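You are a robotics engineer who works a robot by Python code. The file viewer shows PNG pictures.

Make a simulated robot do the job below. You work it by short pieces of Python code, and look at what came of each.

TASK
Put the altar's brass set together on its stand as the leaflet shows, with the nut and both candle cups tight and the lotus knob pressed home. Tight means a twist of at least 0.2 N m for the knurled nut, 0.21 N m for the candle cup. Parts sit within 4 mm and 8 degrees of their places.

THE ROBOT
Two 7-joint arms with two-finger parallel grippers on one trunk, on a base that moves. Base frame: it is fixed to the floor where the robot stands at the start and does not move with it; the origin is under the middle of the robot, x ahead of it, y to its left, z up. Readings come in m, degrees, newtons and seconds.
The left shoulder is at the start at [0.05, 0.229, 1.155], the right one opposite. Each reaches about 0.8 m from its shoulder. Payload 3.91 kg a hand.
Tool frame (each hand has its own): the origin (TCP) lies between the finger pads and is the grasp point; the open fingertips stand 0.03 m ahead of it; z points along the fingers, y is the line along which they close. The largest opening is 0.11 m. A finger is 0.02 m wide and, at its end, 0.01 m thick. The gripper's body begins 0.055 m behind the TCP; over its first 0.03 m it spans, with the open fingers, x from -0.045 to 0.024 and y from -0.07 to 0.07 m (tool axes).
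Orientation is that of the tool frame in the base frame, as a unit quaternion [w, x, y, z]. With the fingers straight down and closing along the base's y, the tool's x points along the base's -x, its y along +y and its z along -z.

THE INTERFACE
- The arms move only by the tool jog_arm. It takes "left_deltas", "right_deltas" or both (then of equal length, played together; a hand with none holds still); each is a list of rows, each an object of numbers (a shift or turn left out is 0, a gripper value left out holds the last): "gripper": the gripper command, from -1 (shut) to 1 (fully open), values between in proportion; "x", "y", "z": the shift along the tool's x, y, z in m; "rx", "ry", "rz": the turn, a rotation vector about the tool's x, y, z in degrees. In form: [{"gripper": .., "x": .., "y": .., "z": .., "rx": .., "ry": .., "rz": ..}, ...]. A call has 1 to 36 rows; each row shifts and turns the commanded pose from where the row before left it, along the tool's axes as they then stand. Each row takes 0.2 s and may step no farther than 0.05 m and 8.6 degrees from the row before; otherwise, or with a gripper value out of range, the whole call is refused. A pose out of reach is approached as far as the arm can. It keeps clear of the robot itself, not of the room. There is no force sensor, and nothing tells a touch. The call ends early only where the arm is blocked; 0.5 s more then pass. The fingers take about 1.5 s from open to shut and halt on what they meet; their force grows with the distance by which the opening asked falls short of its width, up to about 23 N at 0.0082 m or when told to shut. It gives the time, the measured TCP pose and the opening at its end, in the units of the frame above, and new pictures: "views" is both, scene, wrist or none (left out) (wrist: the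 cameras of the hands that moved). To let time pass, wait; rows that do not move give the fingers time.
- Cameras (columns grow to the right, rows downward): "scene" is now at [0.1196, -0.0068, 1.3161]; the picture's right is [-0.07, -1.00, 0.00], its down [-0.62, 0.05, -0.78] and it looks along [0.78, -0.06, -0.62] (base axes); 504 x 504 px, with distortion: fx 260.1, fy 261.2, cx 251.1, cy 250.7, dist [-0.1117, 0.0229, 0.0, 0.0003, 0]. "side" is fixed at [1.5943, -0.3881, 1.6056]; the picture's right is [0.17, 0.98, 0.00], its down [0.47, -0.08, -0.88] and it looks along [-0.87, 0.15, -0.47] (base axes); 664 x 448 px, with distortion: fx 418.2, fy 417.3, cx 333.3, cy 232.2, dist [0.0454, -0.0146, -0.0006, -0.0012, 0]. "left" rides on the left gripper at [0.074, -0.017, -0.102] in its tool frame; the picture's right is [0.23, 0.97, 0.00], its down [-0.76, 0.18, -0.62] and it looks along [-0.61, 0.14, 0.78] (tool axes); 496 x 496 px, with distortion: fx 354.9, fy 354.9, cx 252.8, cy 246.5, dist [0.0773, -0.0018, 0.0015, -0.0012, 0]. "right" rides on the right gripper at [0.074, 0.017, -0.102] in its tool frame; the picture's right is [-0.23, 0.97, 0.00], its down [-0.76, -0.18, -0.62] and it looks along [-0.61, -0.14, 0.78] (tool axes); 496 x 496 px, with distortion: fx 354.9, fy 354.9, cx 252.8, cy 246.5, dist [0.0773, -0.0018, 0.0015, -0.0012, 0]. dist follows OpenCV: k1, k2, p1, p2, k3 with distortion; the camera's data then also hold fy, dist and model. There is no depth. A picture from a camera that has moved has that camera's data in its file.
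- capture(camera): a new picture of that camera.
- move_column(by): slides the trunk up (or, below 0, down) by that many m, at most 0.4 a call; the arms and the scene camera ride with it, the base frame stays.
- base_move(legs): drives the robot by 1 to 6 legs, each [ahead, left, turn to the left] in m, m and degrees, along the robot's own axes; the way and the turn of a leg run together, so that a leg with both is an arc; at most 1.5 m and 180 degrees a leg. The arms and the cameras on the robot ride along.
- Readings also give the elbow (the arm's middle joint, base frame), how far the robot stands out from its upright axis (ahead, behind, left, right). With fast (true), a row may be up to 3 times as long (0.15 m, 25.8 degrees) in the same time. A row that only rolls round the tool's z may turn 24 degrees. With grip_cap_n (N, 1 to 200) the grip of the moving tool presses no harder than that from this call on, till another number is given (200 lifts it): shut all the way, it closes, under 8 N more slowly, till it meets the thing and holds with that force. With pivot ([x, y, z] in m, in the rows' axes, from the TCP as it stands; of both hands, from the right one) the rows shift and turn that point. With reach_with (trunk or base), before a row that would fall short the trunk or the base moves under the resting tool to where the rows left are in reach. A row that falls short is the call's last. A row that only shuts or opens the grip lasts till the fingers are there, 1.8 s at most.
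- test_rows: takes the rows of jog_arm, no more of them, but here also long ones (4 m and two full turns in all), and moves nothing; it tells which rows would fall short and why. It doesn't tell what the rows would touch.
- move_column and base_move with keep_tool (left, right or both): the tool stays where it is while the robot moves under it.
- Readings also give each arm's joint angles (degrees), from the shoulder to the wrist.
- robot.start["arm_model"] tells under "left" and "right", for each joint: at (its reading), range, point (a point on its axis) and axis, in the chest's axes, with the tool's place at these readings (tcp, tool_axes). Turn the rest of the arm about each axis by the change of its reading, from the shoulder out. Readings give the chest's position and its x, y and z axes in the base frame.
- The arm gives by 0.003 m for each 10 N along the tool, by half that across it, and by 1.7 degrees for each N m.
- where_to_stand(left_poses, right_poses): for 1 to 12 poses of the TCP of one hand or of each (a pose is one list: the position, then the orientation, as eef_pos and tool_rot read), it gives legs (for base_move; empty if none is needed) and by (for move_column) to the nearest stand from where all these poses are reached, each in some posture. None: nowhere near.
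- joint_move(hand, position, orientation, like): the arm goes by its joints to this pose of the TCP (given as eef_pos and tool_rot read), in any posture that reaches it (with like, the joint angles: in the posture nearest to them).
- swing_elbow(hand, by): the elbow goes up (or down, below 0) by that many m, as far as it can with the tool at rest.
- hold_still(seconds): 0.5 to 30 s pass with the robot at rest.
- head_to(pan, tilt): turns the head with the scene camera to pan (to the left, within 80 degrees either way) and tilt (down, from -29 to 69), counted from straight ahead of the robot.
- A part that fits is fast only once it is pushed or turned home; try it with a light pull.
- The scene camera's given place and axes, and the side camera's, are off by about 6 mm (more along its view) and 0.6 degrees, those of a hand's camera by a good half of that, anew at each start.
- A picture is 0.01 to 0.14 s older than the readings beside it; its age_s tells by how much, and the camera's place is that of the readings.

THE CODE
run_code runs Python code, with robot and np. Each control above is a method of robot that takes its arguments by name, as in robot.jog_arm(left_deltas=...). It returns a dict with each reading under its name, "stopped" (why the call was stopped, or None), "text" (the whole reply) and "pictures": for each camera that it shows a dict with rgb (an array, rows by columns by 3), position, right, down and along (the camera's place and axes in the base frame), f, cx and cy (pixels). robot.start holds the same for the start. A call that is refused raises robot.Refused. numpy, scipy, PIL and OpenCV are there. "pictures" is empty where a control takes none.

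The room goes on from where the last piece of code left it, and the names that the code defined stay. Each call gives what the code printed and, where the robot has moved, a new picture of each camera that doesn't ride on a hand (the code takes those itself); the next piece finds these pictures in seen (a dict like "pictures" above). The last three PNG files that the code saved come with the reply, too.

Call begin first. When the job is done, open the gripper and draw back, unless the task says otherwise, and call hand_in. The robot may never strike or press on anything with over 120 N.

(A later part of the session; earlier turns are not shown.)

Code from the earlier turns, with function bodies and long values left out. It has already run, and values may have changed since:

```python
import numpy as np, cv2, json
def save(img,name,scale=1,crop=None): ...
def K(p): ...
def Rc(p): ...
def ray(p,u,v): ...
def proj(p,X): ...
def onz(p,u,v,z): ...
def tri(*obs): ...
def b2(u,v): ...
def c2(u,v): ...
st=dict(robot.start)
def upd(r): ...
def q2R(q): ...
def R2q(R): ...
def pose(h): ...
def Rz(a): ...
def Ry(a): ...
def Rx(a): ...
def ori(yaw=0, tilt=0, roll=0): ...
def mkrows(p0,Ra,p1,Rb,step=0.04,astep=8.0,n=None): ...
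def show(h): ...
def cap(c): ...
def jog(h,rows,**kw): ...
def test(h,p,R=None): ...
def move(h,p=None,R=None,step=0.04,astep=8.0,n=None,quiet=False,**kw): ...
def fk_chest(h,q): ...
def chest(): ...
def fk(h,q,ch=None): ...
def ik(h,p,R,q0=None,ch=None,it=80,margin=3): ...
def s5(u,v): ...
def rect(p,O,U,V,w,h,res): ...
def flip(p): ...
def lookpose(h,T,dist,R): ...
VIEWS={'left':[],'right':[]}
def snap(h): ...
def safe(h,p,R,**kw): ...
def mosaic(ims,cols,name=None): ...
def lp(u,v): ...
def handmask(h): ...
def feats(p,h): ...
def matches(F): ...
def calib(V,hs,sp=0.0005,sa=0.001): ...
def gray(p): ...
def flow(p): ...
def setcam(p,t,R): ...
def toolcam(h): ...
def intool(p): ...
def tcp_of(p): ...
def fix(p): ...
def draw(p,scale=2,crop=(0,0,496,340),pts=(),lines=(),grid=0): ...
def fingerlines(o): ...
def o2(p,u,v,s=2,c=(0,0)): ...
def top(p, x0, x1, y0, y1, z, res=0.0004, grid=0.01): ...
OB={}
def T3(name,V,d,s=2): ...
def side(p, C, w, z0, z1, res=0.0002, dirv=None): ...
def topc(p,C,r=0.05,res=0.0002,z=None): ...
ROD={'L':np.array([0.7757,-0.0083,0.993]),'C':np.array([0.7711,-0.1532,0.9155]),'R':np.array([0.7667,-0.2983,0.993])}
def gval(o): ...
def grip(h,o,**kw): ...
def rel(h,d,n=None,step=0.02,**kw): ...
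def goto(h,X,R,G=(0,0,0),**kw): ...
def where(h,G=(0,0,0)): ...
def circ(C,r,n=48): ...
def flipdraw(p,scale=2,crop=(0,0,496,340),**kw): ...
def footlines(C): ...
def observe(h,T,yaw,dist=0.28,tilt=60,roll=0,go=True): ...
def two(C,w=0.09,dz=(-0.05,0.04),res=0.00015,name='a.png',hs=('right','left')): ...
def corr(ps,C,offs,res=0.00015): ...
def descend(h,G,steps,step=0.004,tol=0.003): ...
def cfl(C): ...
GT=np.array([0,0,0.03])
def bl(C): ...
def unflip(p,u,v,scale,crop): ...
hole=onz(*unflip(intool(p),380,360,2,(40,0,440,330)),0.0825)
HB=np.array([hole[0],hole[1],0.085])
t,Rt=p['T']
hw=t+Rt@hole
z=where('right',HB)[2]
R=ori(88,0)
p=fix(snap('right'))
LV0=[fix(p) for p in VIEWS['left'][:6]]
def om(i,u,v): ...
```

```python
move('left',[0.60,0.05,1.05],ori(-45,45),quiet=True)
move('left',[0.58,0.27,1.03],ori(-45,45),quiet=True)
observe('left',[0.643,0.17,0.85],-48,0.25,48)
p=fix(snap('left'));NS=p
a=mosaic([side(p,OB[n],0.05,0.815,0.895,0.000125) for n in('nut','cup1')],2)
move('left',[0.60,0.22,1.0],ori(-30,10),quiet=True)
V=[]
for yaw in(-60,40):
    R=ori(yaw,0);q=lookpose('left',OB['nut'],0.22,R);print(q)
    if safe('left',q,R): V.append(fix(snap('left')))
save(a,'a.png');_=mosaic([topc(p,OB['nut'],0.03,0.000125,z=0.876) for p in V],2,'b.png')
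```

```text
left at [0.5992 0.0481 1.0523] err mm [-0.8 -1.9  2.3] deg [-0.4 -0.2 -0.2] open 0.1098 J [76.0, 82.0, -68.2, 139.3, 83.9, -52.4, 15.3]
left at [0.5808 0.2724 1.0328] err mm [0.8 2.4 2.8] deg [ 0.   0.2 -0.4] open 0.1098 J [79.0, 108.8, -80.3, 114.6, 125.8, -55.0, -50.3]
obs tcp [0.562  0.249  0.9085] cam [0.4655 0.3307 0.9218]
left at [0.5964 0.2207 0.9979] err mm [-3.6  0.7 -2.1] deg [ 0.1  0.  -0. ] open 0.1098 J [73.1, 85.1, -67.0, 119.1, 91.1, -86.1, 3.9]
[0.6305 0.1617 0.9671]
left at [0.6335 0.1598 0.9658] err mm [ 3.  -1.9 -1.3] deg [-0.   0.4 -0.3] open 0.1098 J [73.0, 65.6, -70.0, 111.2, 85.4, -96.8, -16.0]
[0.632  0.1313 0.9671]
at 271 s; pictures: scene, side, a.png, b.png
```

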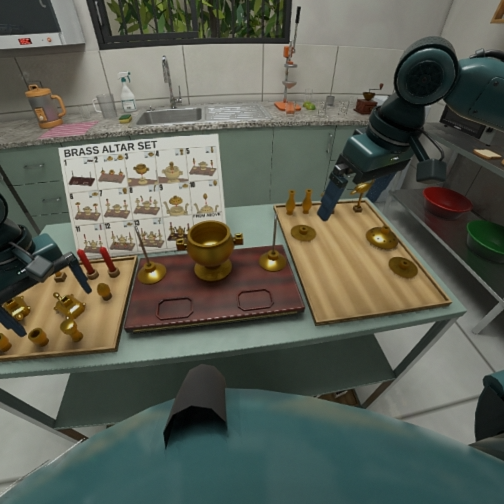

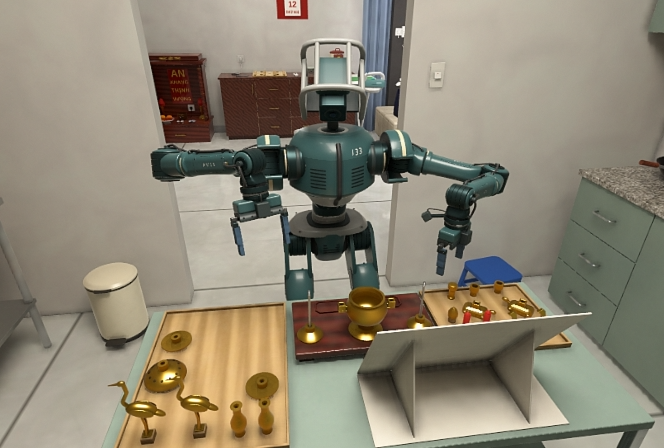

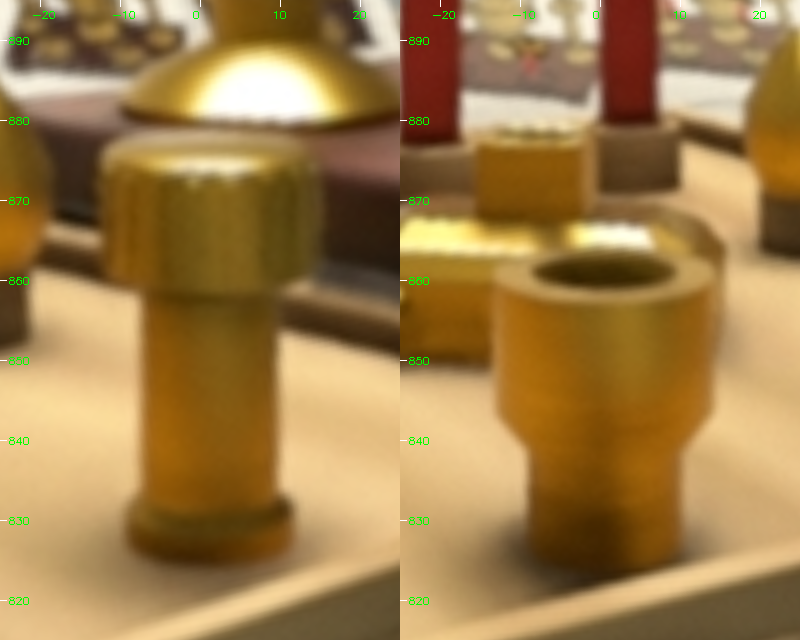

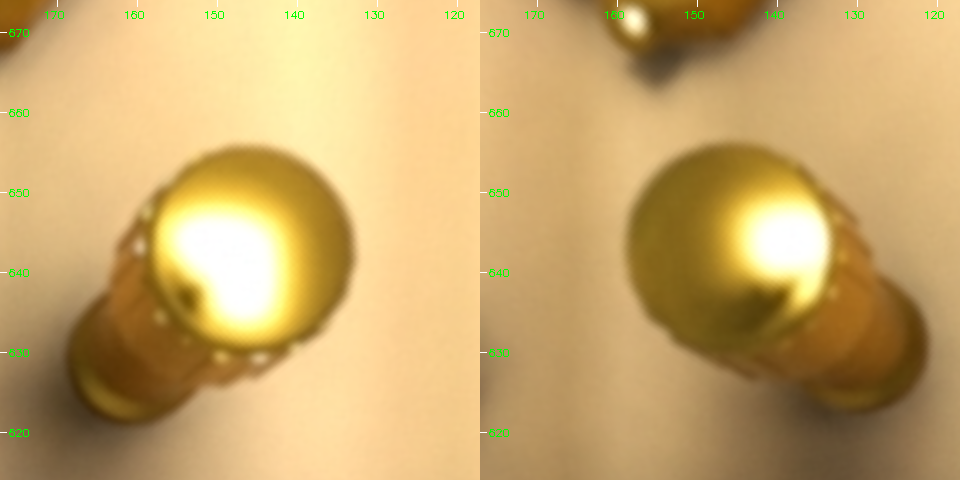

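```python
OB['nut']=np.array([0.6432,0.1455,0.877]);R=ori(0,0)
grip('left',0.046)
goto('left',OB['nut']+[0,0,0.025],R,GT);goto('left',OB['nut']+[0,0,0.003],R,GT,step=0.01);print(where('left',GT))
goto('left',OB['nut']+[0,0,-0.0135],R,GT,step=0.005);print(where('left',GT))
p=fix(snap('left'))
def nl(C):return [circ(C-[0,0,.001],0.013),circ(C-[0,0,0.016],0.0135),circ(C-[0,0,0.0485],0.0105)]
a=flipdraw(p,4,(170,80,340,260),lines=nl(OB['nut']))
pt=intool(p);b=rect(pt,np.array([0.01,-0.06,-0.05]),np.array([0,1.,0]),np.array([0,0,1.]),0.12,0.09+1e-9,0.000125).copy()
for y in range(-60,61,10):cv2.putText(b,str(y),(int((y+60)*8)-8,715),0,0.4,(0,255,0),1);b[700:,min(959,(y+60)*8)]=255
for z in range(-50,41,10):cv2.putText(b,str(z),(10,int((z+50)*8)+4),0,0.4,(0,255,0),1);b[min(719,(z+50)*8),:8]=255
save(np.hstack([a,b]),'a.png')
```

```text
left opening 0.0457
[0.6432 0.1451 0.8817]
[0.644  0.1461 0.8629]
at 276 s; pictures: scene, side, a.png
```

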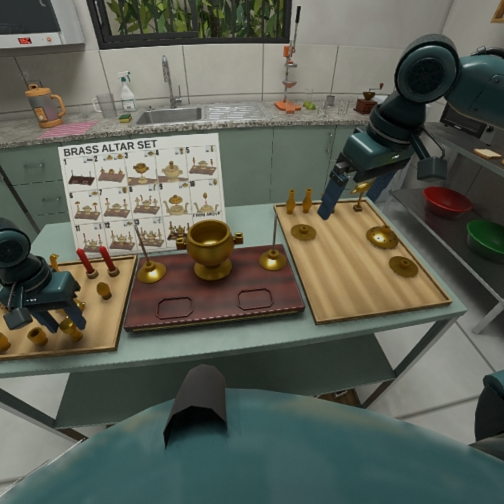

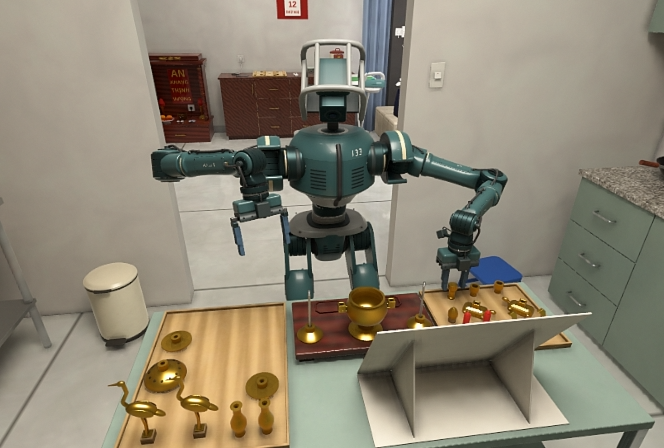

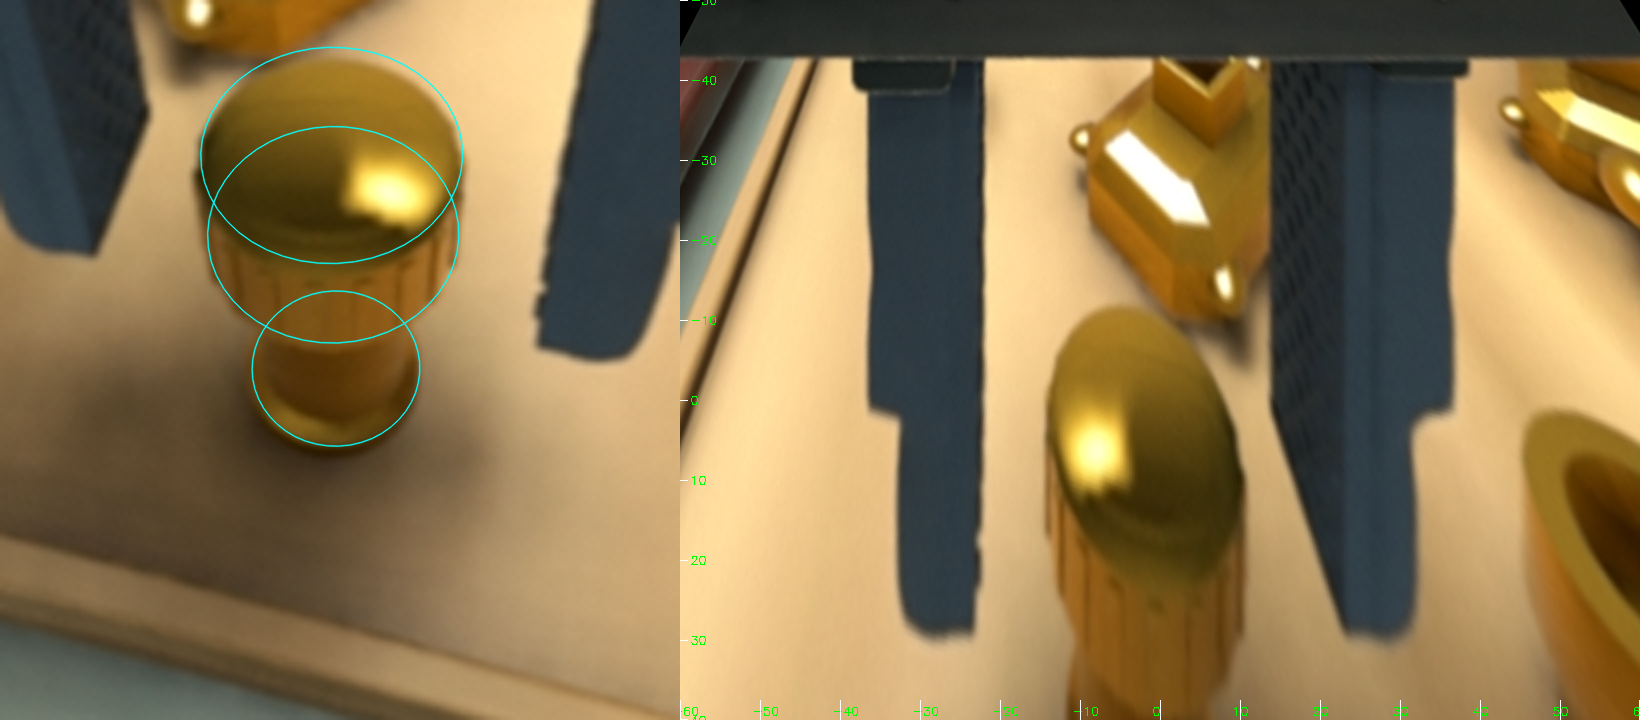

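```python
rel('left',[-0.0012,-0.0003,0])
grip('left',0)
p=fix(snap('left'));t,Rt=p['T'];print('nut in tool by world estimate',Rt.T@(OB['nut']-t))
rel('left',[0,0,0.03],step=0.01)
goto('left',[0.66,0.10,1.03],ori(40,0),GT)
goto('left',[0.68,-0.10,1.05],ori(60,0),GT)
p=fix(snap('left'))
def nlt(x,z):return [circ([x,0,z+.001],0.013),circ([x,0,z+0.016],0.0135),circ([x,0,z+0.0485],0.0105)]
a=flipdraw(intool(p),4,(170,80,340,260),lines=nlt(0,0.0165))
# side view by the right camera
N=where('left',[0,0,0.04])
observe('right',N,60,0.27,62)
q=fix(snap('right'));b=side(q,N,0.06,N[2]-0.045,N[2]+0.045+1e-9,0.000125);b[::6,240]=(0,255,255);save(np.hstack([a,b]),'a.png');print(N,q['position'],st['left_opening'])
```

```text
left opening 0.0253
nut in tool by world estimate [-0.0002 -0.0011  0.0157]
obs tcp [ 0.5999 -0.2205  1.0727] cam [ 0.5227 -0.3201  1.0553]
right at [ 0.604  -0.2218  1.0679] err mm [ 4.1 -1.3 -4.8] deg [-0.1 -0.2 -0.1] open 0.1096 J [93.2, 64.4, -92.2, 138.2, 66.5, -30.5, 28.2]
[ 0.6797 -0.1008  1.0423] [ 0.5237 -0.3226  1.0456] 0.0257
at 284 s; pictures: scene, side, a.png
```

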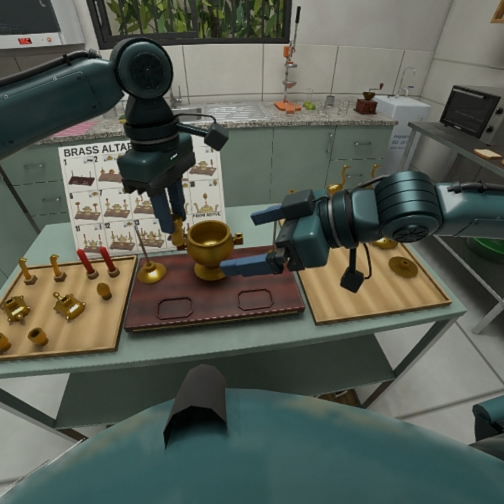

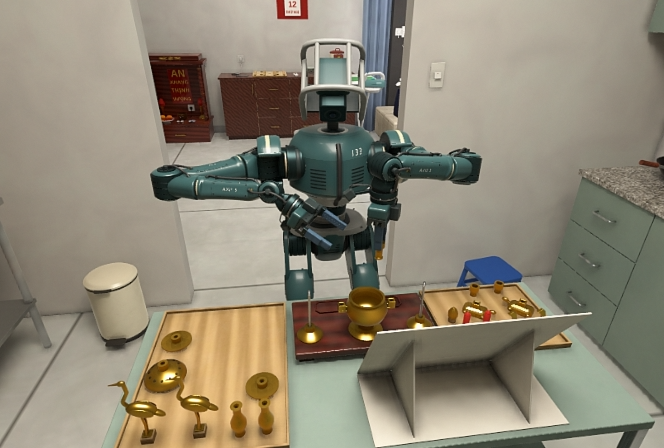

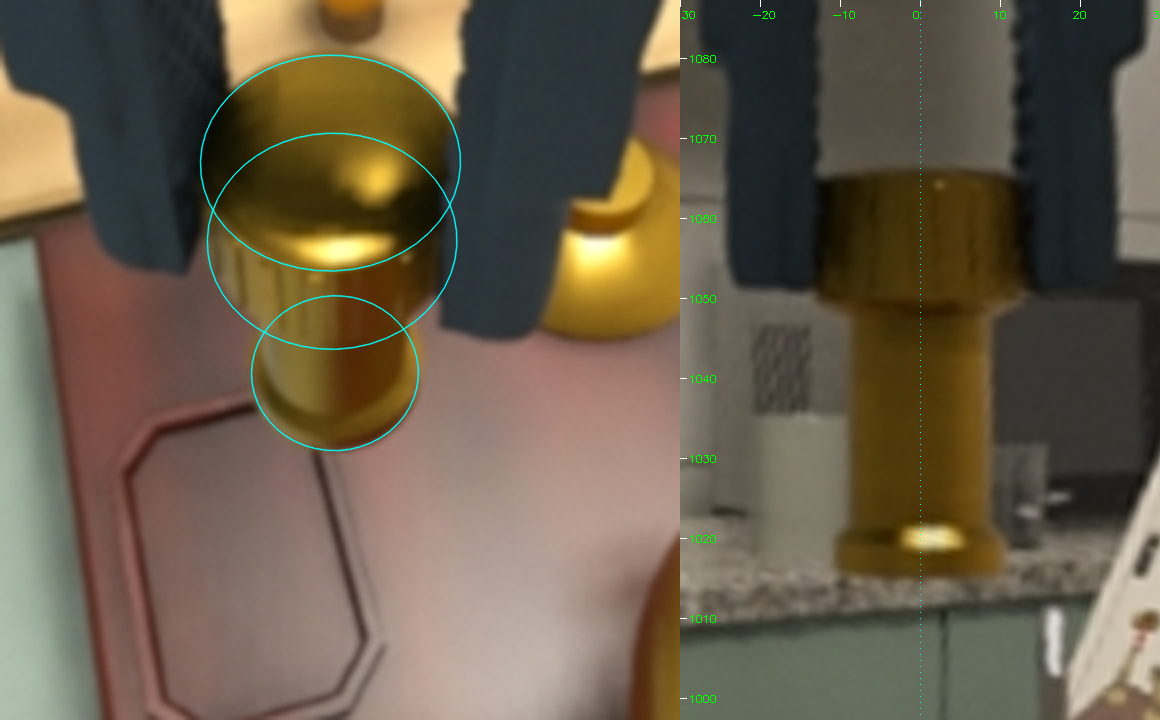

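```python
NB=np.array([-0.0003,0,0.0655]);Rp=ori(100,0)
move('right',[0.58,-0.30,1.04],ori(45,58),quiet=True)
goto('left',ROD['C']+[0,0,0.09],Rp,NB)
goto('left',ROD['C']+[0,0,0.032],Rp,NB,step=0.02)
observe('right',ROD['C']+[0,0,0.04],42,0.31,56)
print(where('left',NB),st['left_joint angles'])
ps=two(ROD['C'],w=0.105,dz=(-0.03,0.09),res=0.00015,hs=('left','right'))
```

```text
right at [ 0.5921 -0.2615  1.0527] err mm [12.1 38.5 12.7] deg [ 2.  -1.4  7.7] open 0.1096 J [90.1, 72.8, -91.7, 143.8, 59.3, -33.5, 34.7]
left at [ 0.773  -0.1524  1.0101] err mm [ 1.8  1.1 -2.9] deg [ 0.  -0.2  0.2] open 0.0257 J [94.8, 2.8, -89.1, 55.3, 93.2, -93.6, 152.8]
obs tcp [ 0.6292 -0.2631  1.0068] cam [ 0.5243 -0.3348  1.0025]
[ 0.7732 -0.1531  0.9453] [94.9, 2.8, -89.1, 55.3, 93.2, -93.6, 152.8]
left picture right = [0.9069 0.4215] centre col 350
right picture right = [ 0.5906 -0.807 ] centre col 1050
at 288 s; pictures: scene, side, a.png
```

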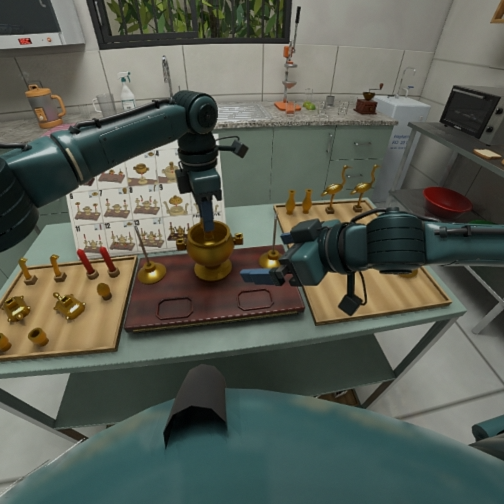

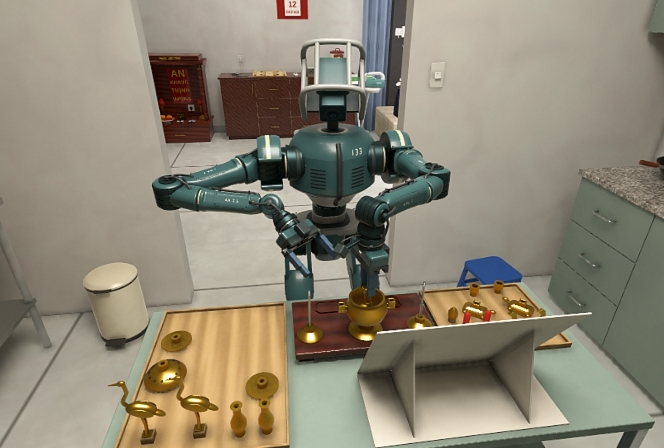

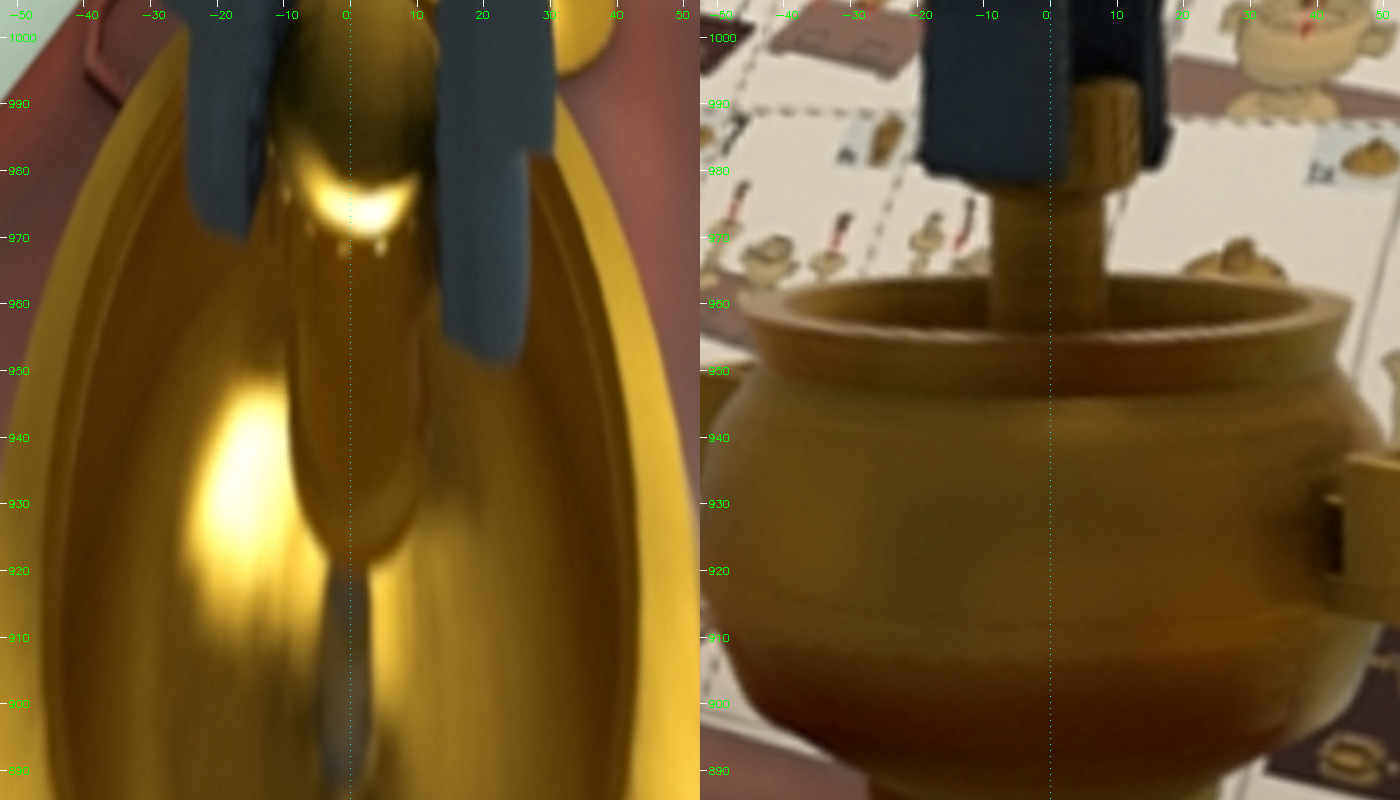

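```python
rel('left',corr(ps,ROD['C'],[12,-1])+[0,0,-0.024],step=0.006)
ps=two(ROD['C'],w=0.105,dz=(-0.04,0.07),res=0.00015,hs=('left','right'));print(where('left',NB))
```

```text
correction mm [-1.4167 -1.2226]
left picture right = [0.9162 0.4007] centre col 350
right picture right = [ 0.5903 -0.8072] centre col 1050
[ 0.7703 -0.1526  0.9214]
at 290 s; pictures: scene, side, a.png
```

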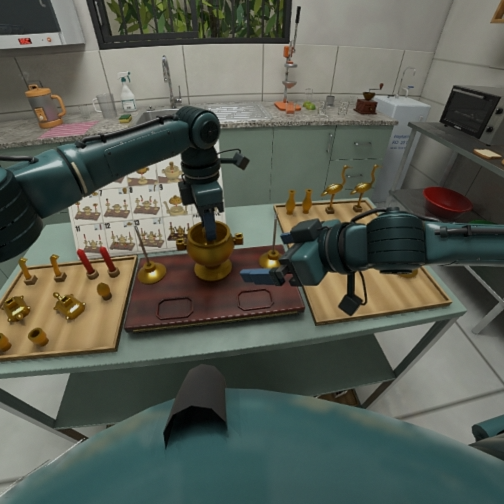

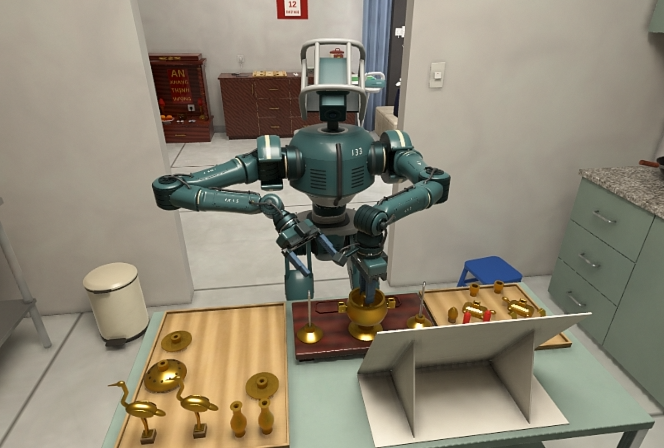

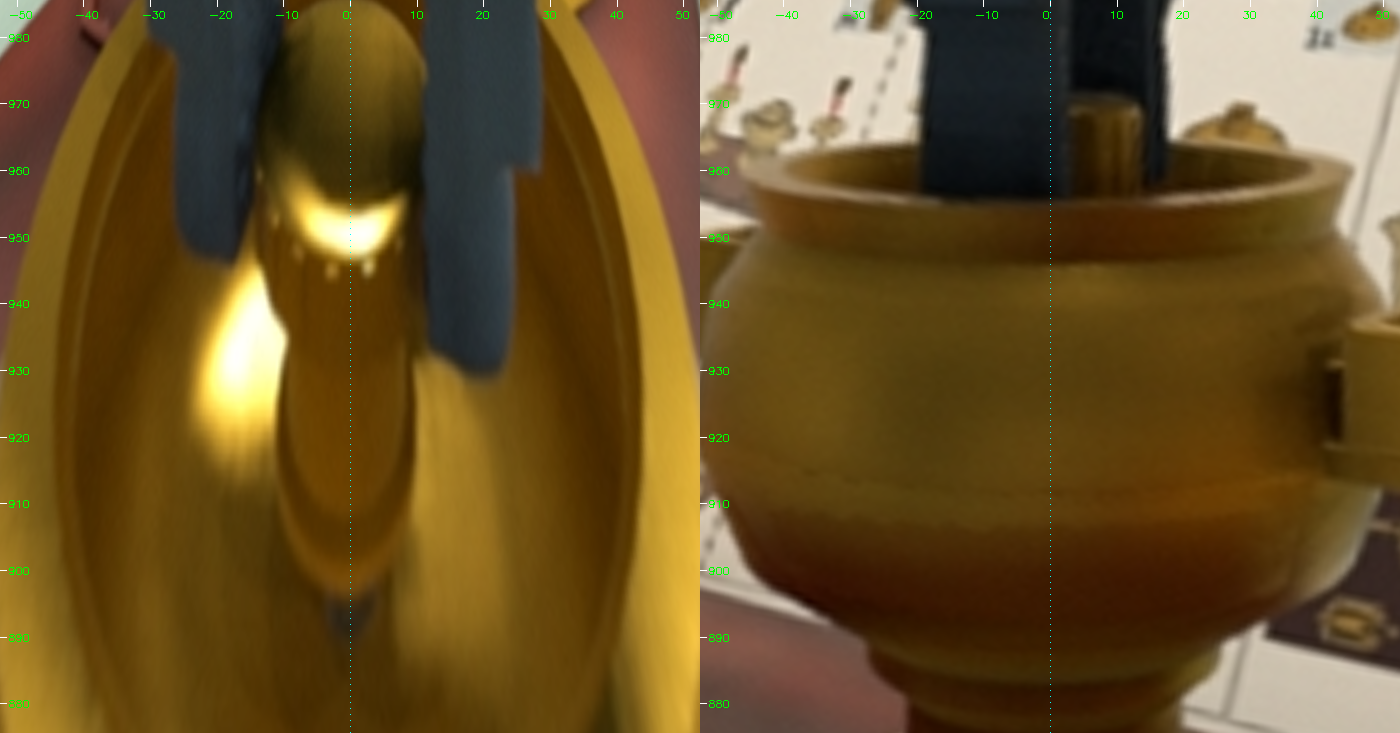

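```python
rel('left',corr(ps,ROD['C'],[-3.5,0]))
ok=descend('left',NB,[0.004,0.003,0.003,0.003,0.003,0.003,0.003],step=0.002,tol=0.0022)
ps=two(ROD['C'],w=0.105,dz=(-0.04,0.07),res=0.0002,hs=('left','right'));print(where('left',NB))
```

```text
correction mm [0.4341 0.3175]
down 4.0 [ 0.7708 -0.1537  0.9171] lag mm 0.2
down 7.0 [ 0.7714 -0.154   0.9144] lag mm 0.5
down 10.0 [ 0.7701 -0.153   0.9105] lag mm -0.4
down 13.0 [ 0.7707 -0.1518  0.9087] lag mm 0.8
down 16.0 [ 0.7709 -0.1533  0.907 ] lag mm 2.1
down 19.0 [ 0.7715 -0.1535  0.9054] lag mm 3.5
HELD UP
left picture right = [0.9134 0.4071] centre col 262
right picture right = [ 0.5902 -0.8073] centre col 787
[ 0.7715 -0.1535  0.9054]
at 295 s; pictures: scene, side, a.png
```

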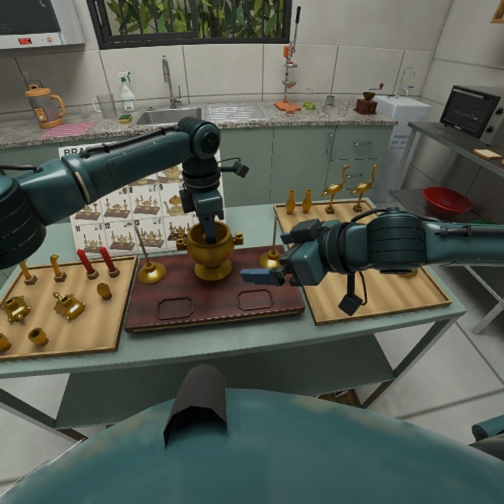

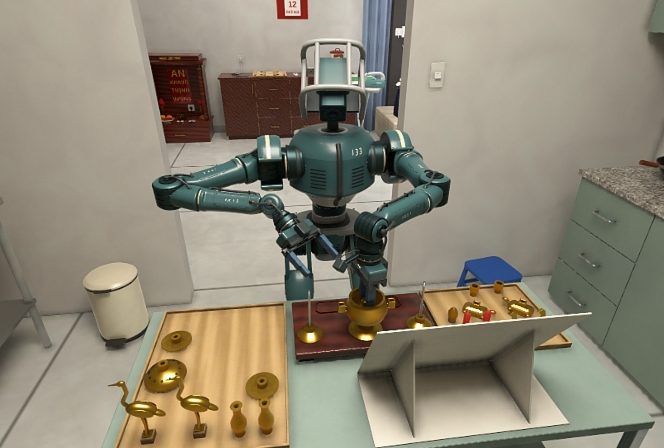

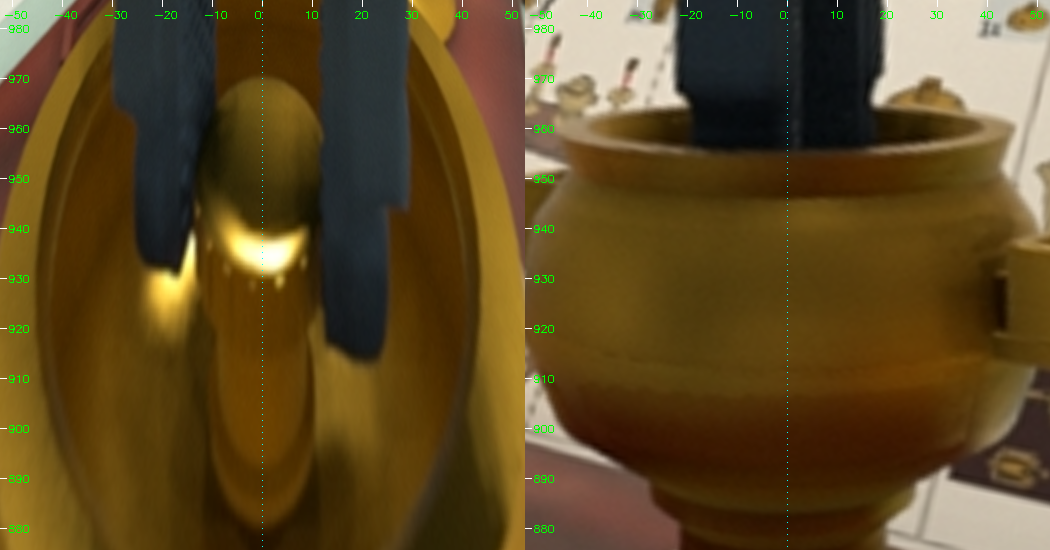

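```python
def yaw_of(h):
    R=pose(h)[1];return np.degrees(np.arctan2(-R[1,0],-R[0,0]))
def turn(h,deg,dz=0,per=10,piv=None,**kw):
    n=int(np.ceil(abs(deg)/per));rows=[{'rz':deg/n,'z':dz/n} for _ in range(n)]
    if piv is not None: kw['pivot']=[float(x) for x in piv]
    return jog(h,rows,**kw)
def nutcrop(p,s=3): return flipdraw(p,s,(190,80,320,260))
ims=[nutcrop(VIEWS['left'][-2]),nutcrop(VIEWS['left'][-1])];obs=[]
for k in range(3):
    turn('left',100,0.0005)
    p=fix(snap('left'));ims.append(nutcrop(p));q=fix(snap('right'));obs.append(side(q,ROD['C'],0.18,0.90,1.0,0.0003))
    print(where('left',NB),p['T'][0][2]-NB[2],yaw_of('left'),st['left_joint angles'][6],st['left_opening'])
_=mosaic(ims,5,'a.png');_=mosaic(obs,3,'b.png')
```

```text
[ 0.7712 -0.1534  0.905 ] 0.9044691659907121 0.2291825832945165 53.4 0.0257
[ 0.7719 -0.1529  0.9034] 0.9033033561460735 -99.655153159911 -46.7 0.0257
[ 0.7712 -0.1523  0.9038] 0.9037649775286406 160.30275523372202 -146.6 0.0257
at 302 s; pictures: scene, side, a.png, b.png
```

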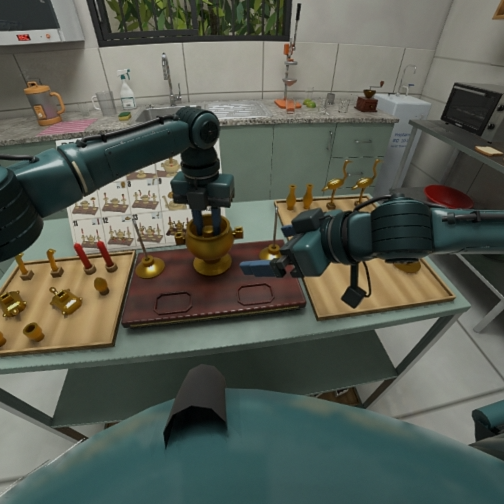

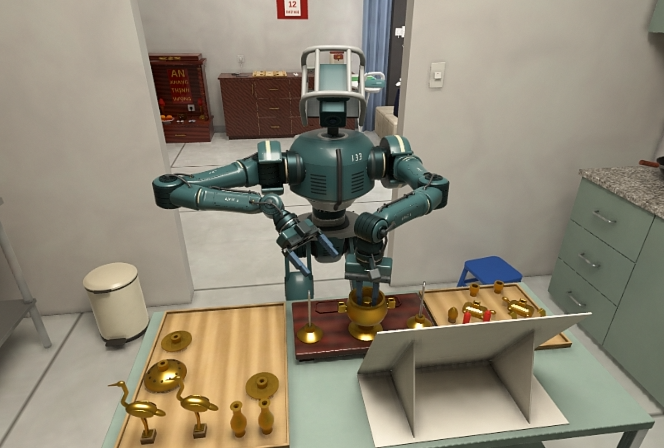

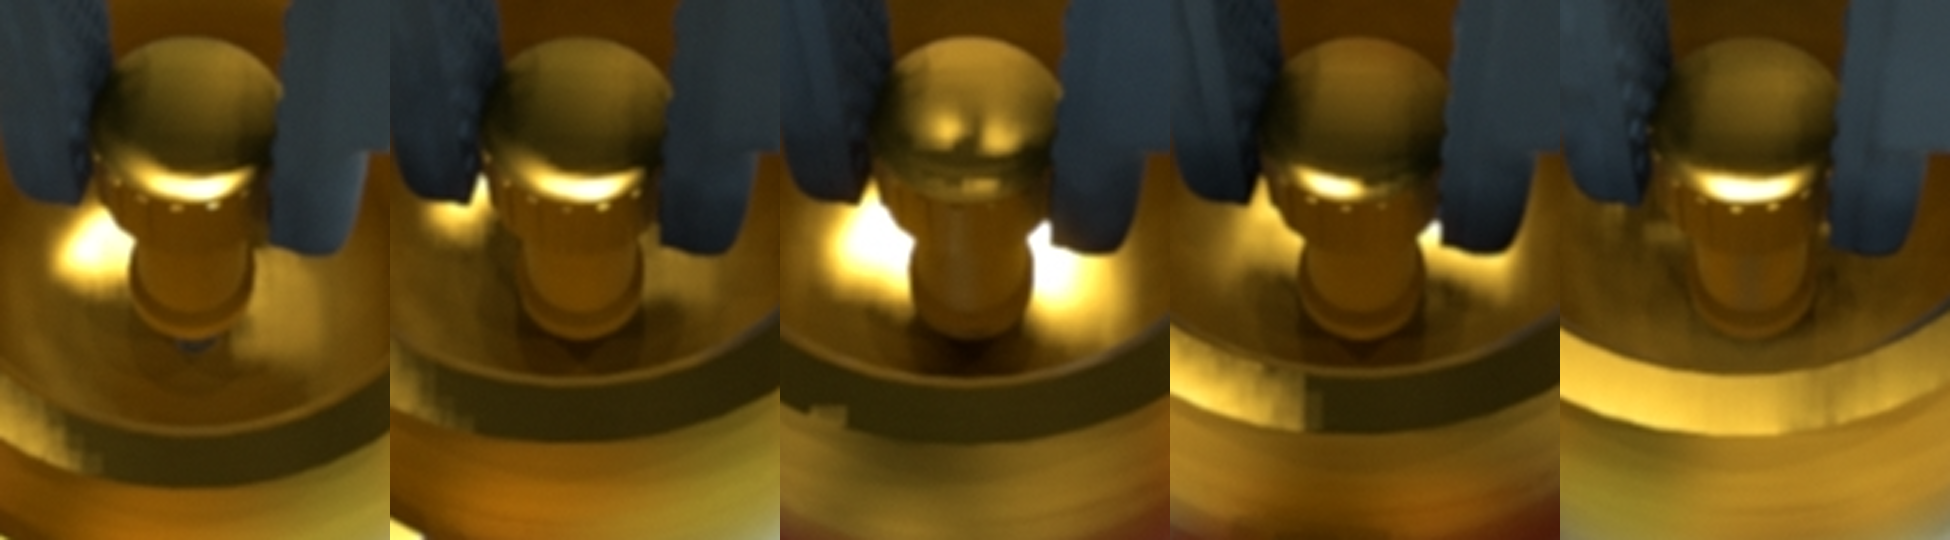

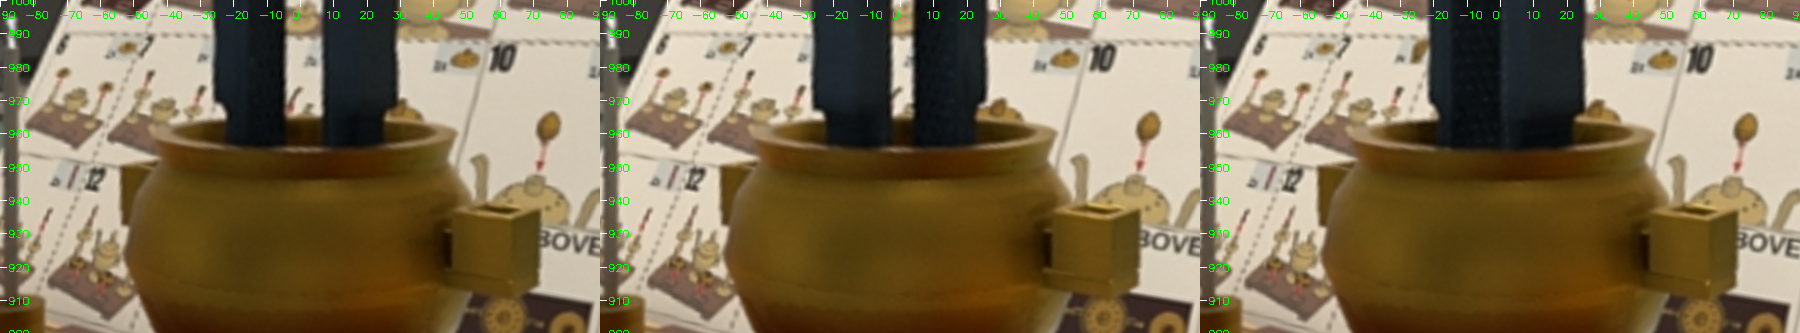

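```python
print(st['head pan, tilt'],st['robot x, y, heading'],st['chest position'])
def stroke(h,G,o=0.04,back=None,chunks=(100,100,105),pitch=0.002,capn=200,crop=nutcrop,watch=None):
    grip(h,o);print('opened',where(h,G),round(yaw_of(h),2))
    b=back if back is not None else 160-st[h+'_joint angles'][6]
    turn(h,-b,0,per=20)
    grip(h,0,grip_cap_n=capn)
    ims=[crop(snap(h))];print('closed',where(h,G),st[h+'_joint angles'][6])
    for c in chunks:
        turn(h,c,pitch*c/360)
        p=fix(snap(h));ims.append(crop(p))
        print(where(h,G),round(p['T'][0][2]-G[2],4),round(yaw_of(h),1),st[h+'_joint angles'][6],st[h+'_opening'])
    return ims
ims=stroke('left',NB,capn=14,chunks=(80,80,80,80))
_=mosaic(ims,5,'a.png')
q=fix(snap('right'));save(side(q,ROD['C'],0.18,0.90,1.0,0.0003),'b.png')
```

```text
[-9.9, 41.9] [0.2128, -0.1519, -0.2] [0.2148, -0.1502, 1.137]
left opening 0.0404
opened [ 0.7704 -0.1546  0.9013] 159.72
left opening 0.026
closed [ 0.7716 -0.1531  0.8995] 160.1
[ 0.7708 -0.1529  0.9001] 0.8996 26.7 80.1 0.0258
[ 0.7693 -0.1521  0.8998] 0.8994 -53.1 0.1 0.0258
[ 0.772  -0.1522  0.8987] 0.8987 -133.1 -79.6 0.0258
[ 0.7717 -0.153   0.8987] 0.898 147.1 -159.5 0.0258
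at 315 s; pictures: scene, side, a.png, b.png
```

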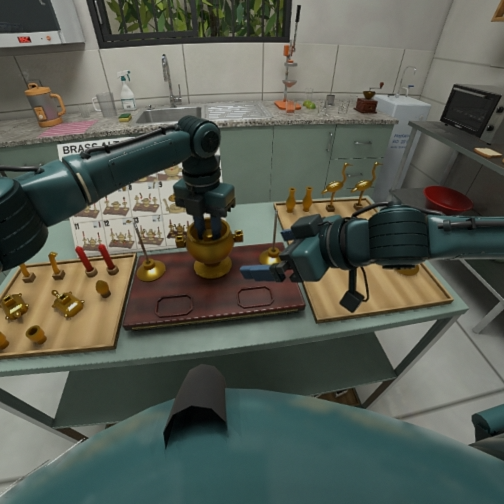

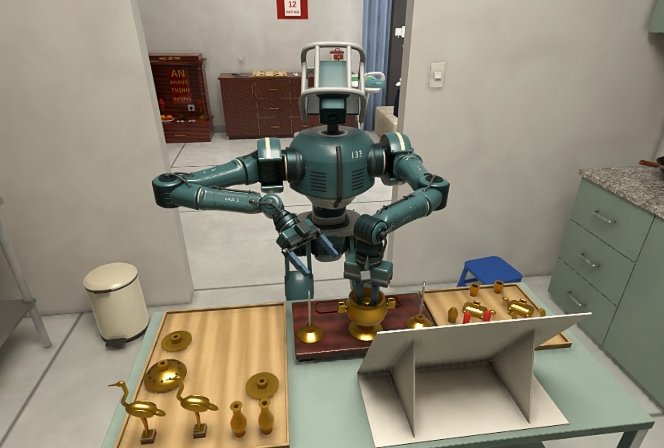

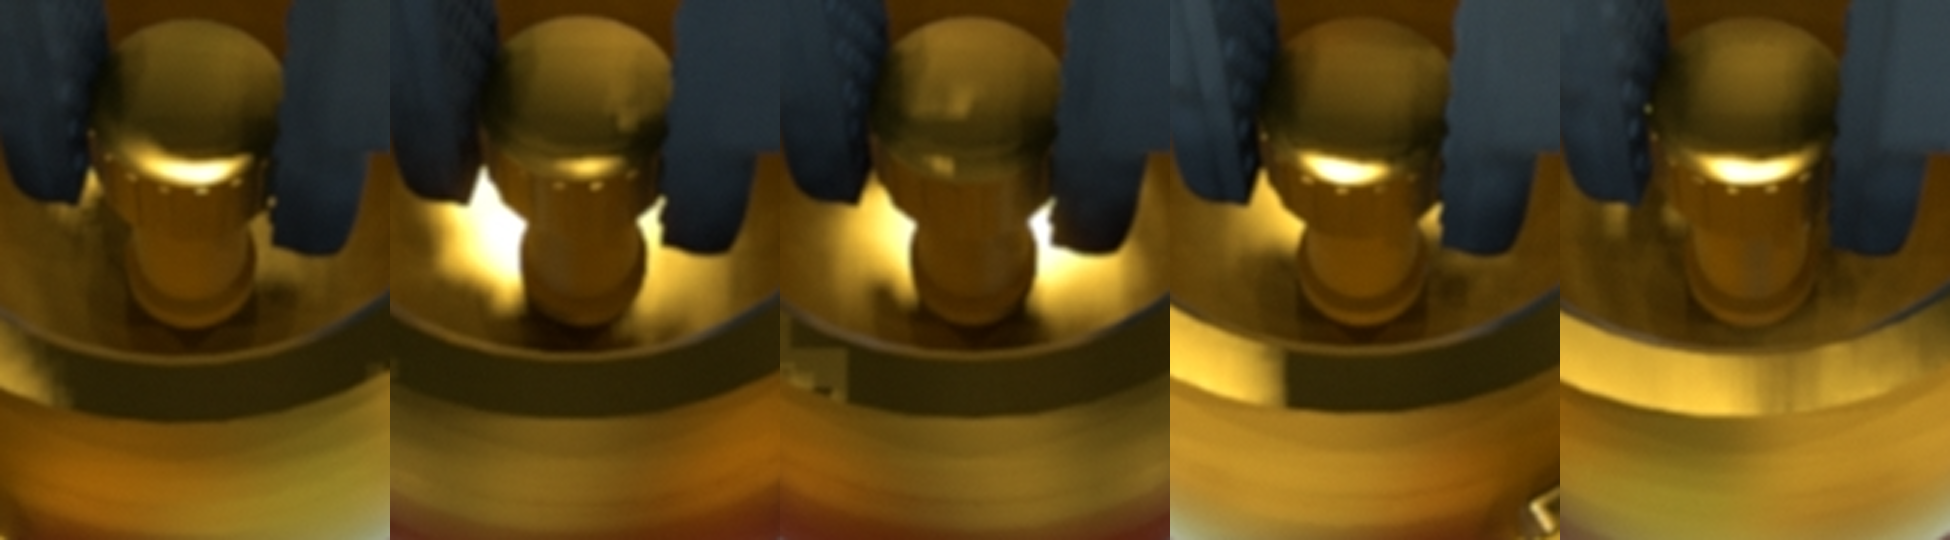

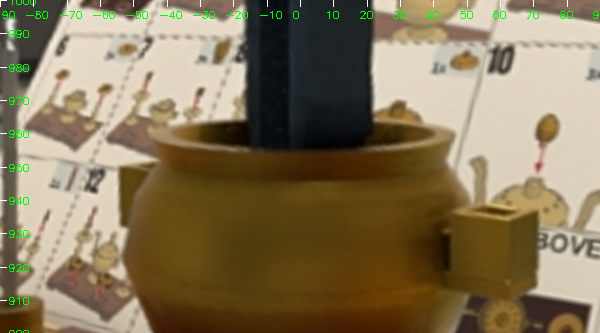

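```python
def nutcrop(p,s=3): return flipdraw(p,s,(195,125,315,255))
ims=stroke('left',NB,capn=14,chunks=(76,76,76,76),crop=nutcrop)
ims+=stroke('left',NB,capn=14,chunks=(76,76,76,76),crop=nutcrop)
_=mosaic(ims,5,'a.png')
q=fix(snap('right'));save(side(q,ROD['C'],0.18,0.90,1.0,0.0003),'b.png')
```

```text
left opening 0.0398
opened [ 0.771  -0.1519  0.8963] 147.01
left opening 0.0262
closed [ 0.7728 -0.1543  0.8971] 159.8
[ 0.7695 -0.1544  0.897 ] 0.8962 30.1 83.5 0.0262
[ 0.7696 -0.1511  0.8957] 0.8956 -45.8 7.6 0.0262
[ 0.7722 -0.151   0.8969] 0.8961 -121.8 -68.7 0.0262
[ 0.7723 -0.1524  0.8953] 0.8951 162.2 -144.7 0.0262
left opening 0.0402
opened [ 0.7718 -0.1546  0.8932] 162.39
left opening 0.0261
closed [ 0.771  -0.1529  0.8934] 159.7
[ 0.7694 -0.153   0.8928] 0.8925 30.7 83.7 0.026
[ 0.7709 -0.152   0.8928] 0.8923 -45.2 8.0 0.026
[ 0.7708 -0.1512  0.8921] 0.8916 -121.2 -67.8 0.0258
[ 0.7713 -0.1525  0.8925] 0.8916 162.8 -144.1 0.0258
at 341 s; pictures: scene, side, a.png, b.png
```

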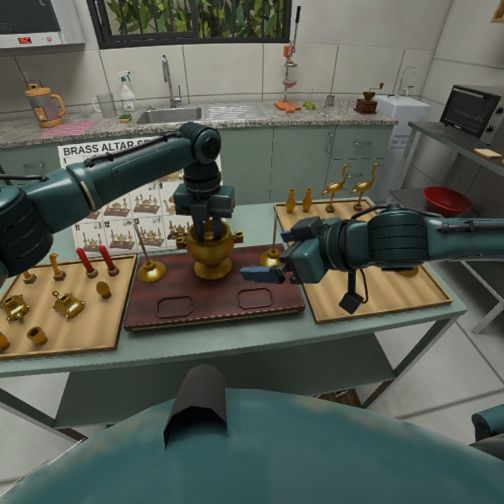

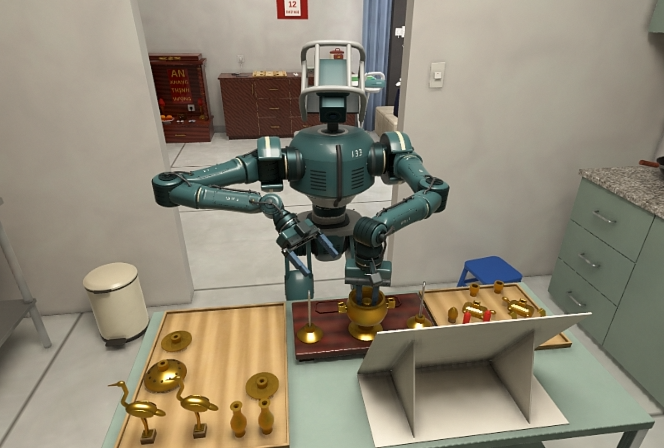

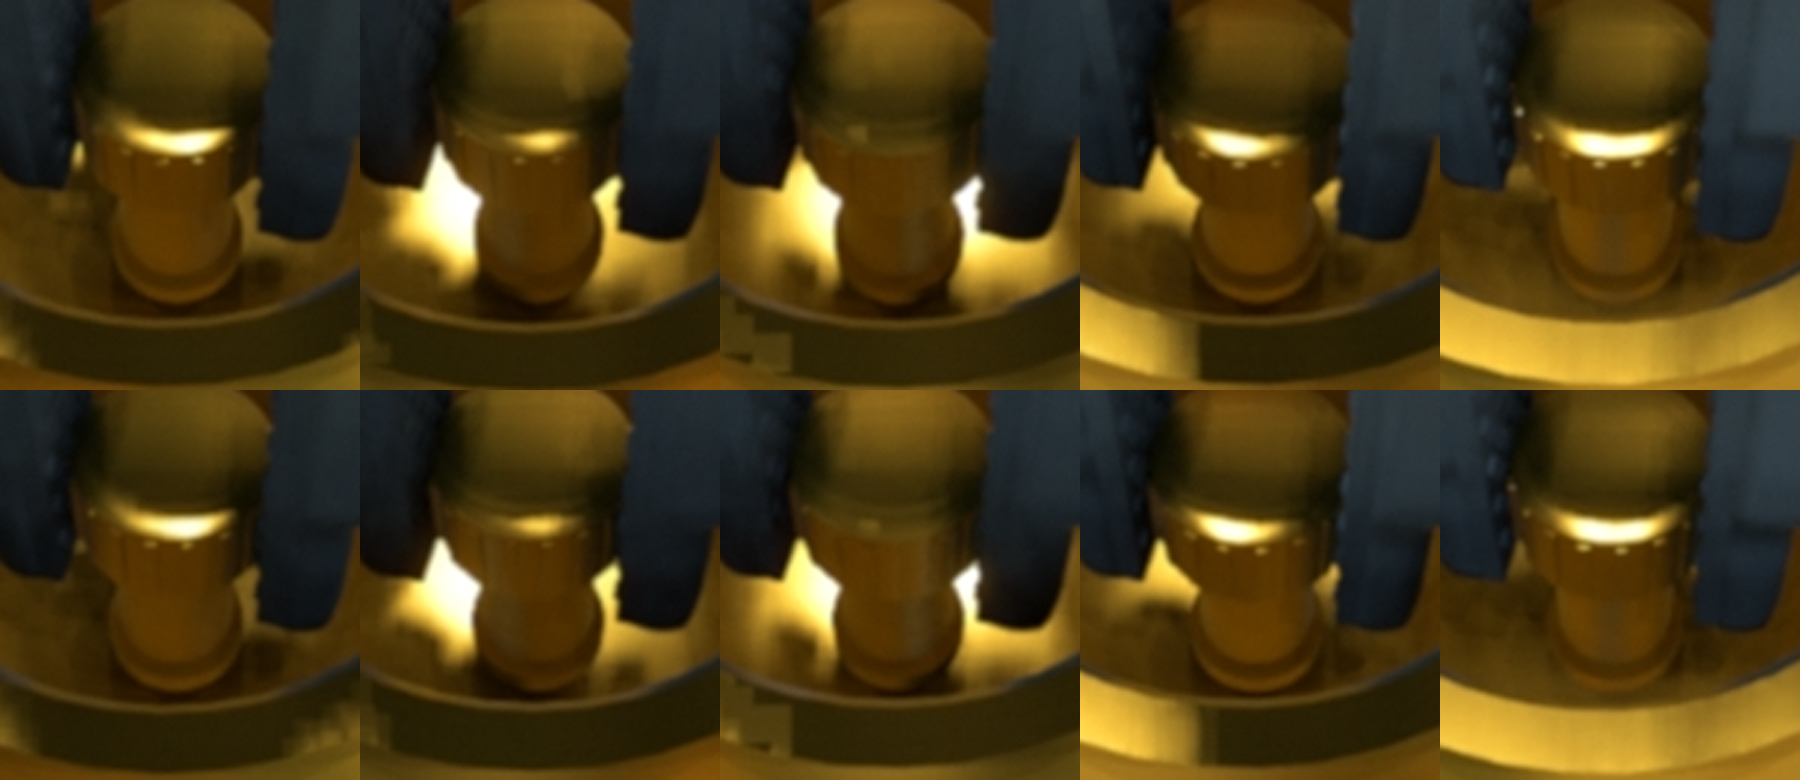

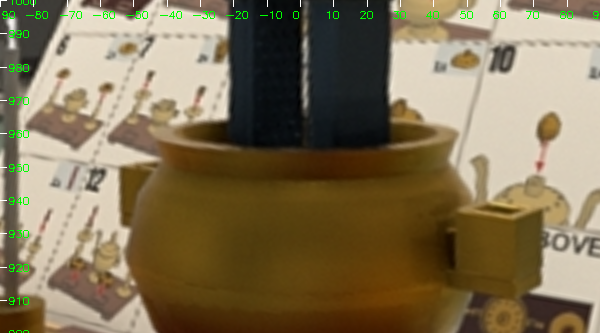

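```python
grip('left',0.04);rel('left',[0,0,0.007],step=0.003)
CH=(66,66,66,66,48)
ims=stroke('left',NB,capn=14,chunks=CH,crop=nutcrop,pitch=0.001)
ims+=stroke('left',NB,capn=14,chunks=CH,crop=nutcrop,pitch=0.001)
_=mosaic([i[40:330,40:320] for i in ims],6,'a.png')
q=fix(snap('right'));save(side(q,ROD['C'],0.18,0.90,1.0,0.0003),'b.png')
```

```text
left opening 0.0397
left opening 0.0397
opened [ 0.7719 -0.1527  0.8968] 162.86
left opening 0.0258
closed [ 0.7706 -0.1533  0.8964] 159.8
[ 0.7707 -0.1523  0.8967] 0.8963 40.6 93.7 0.0259
[ 0.7706 -0.1524  0.8956] 0.8959 -25.4 27.7 0.0259
[ 0.7709 -0.151   0.8962] 0.8957 -91.3 -38.2 0.0259
[ 0.7702 -0.1528  0.8969] 0.896 -157.7 -104.5 0.0259
[ 0.7724 -0.153   0.8973] 0.8966 154.7 -152.3 0.0263
left opening 0.0401
opened [ 0.7708 -0.1542  0.8963] 154.71
left opening 0.0257
closed [ 0.7715 -0.1542  0.896 ] 159.2
[ 0.7695 -0.1534  0.8964] 0.8966 41.1 93.6 0.026
[ 0.772  -0.1532  0.8978] 0.8967 -24.7 27.8 0.0262
[ 0.7709 -0.1548  0.8967] 0.8968 -90.8 -38.1 0.0266
[ 0.7696 -0.1521  0.8969] 0.897 -156.9 -104.2 0.0266
[ 0.7702 -0.152   0.8971] 0.8968 155.3 -151.8 0.0264
at 370 s; pictures: scene, side, a.png, b.png
```

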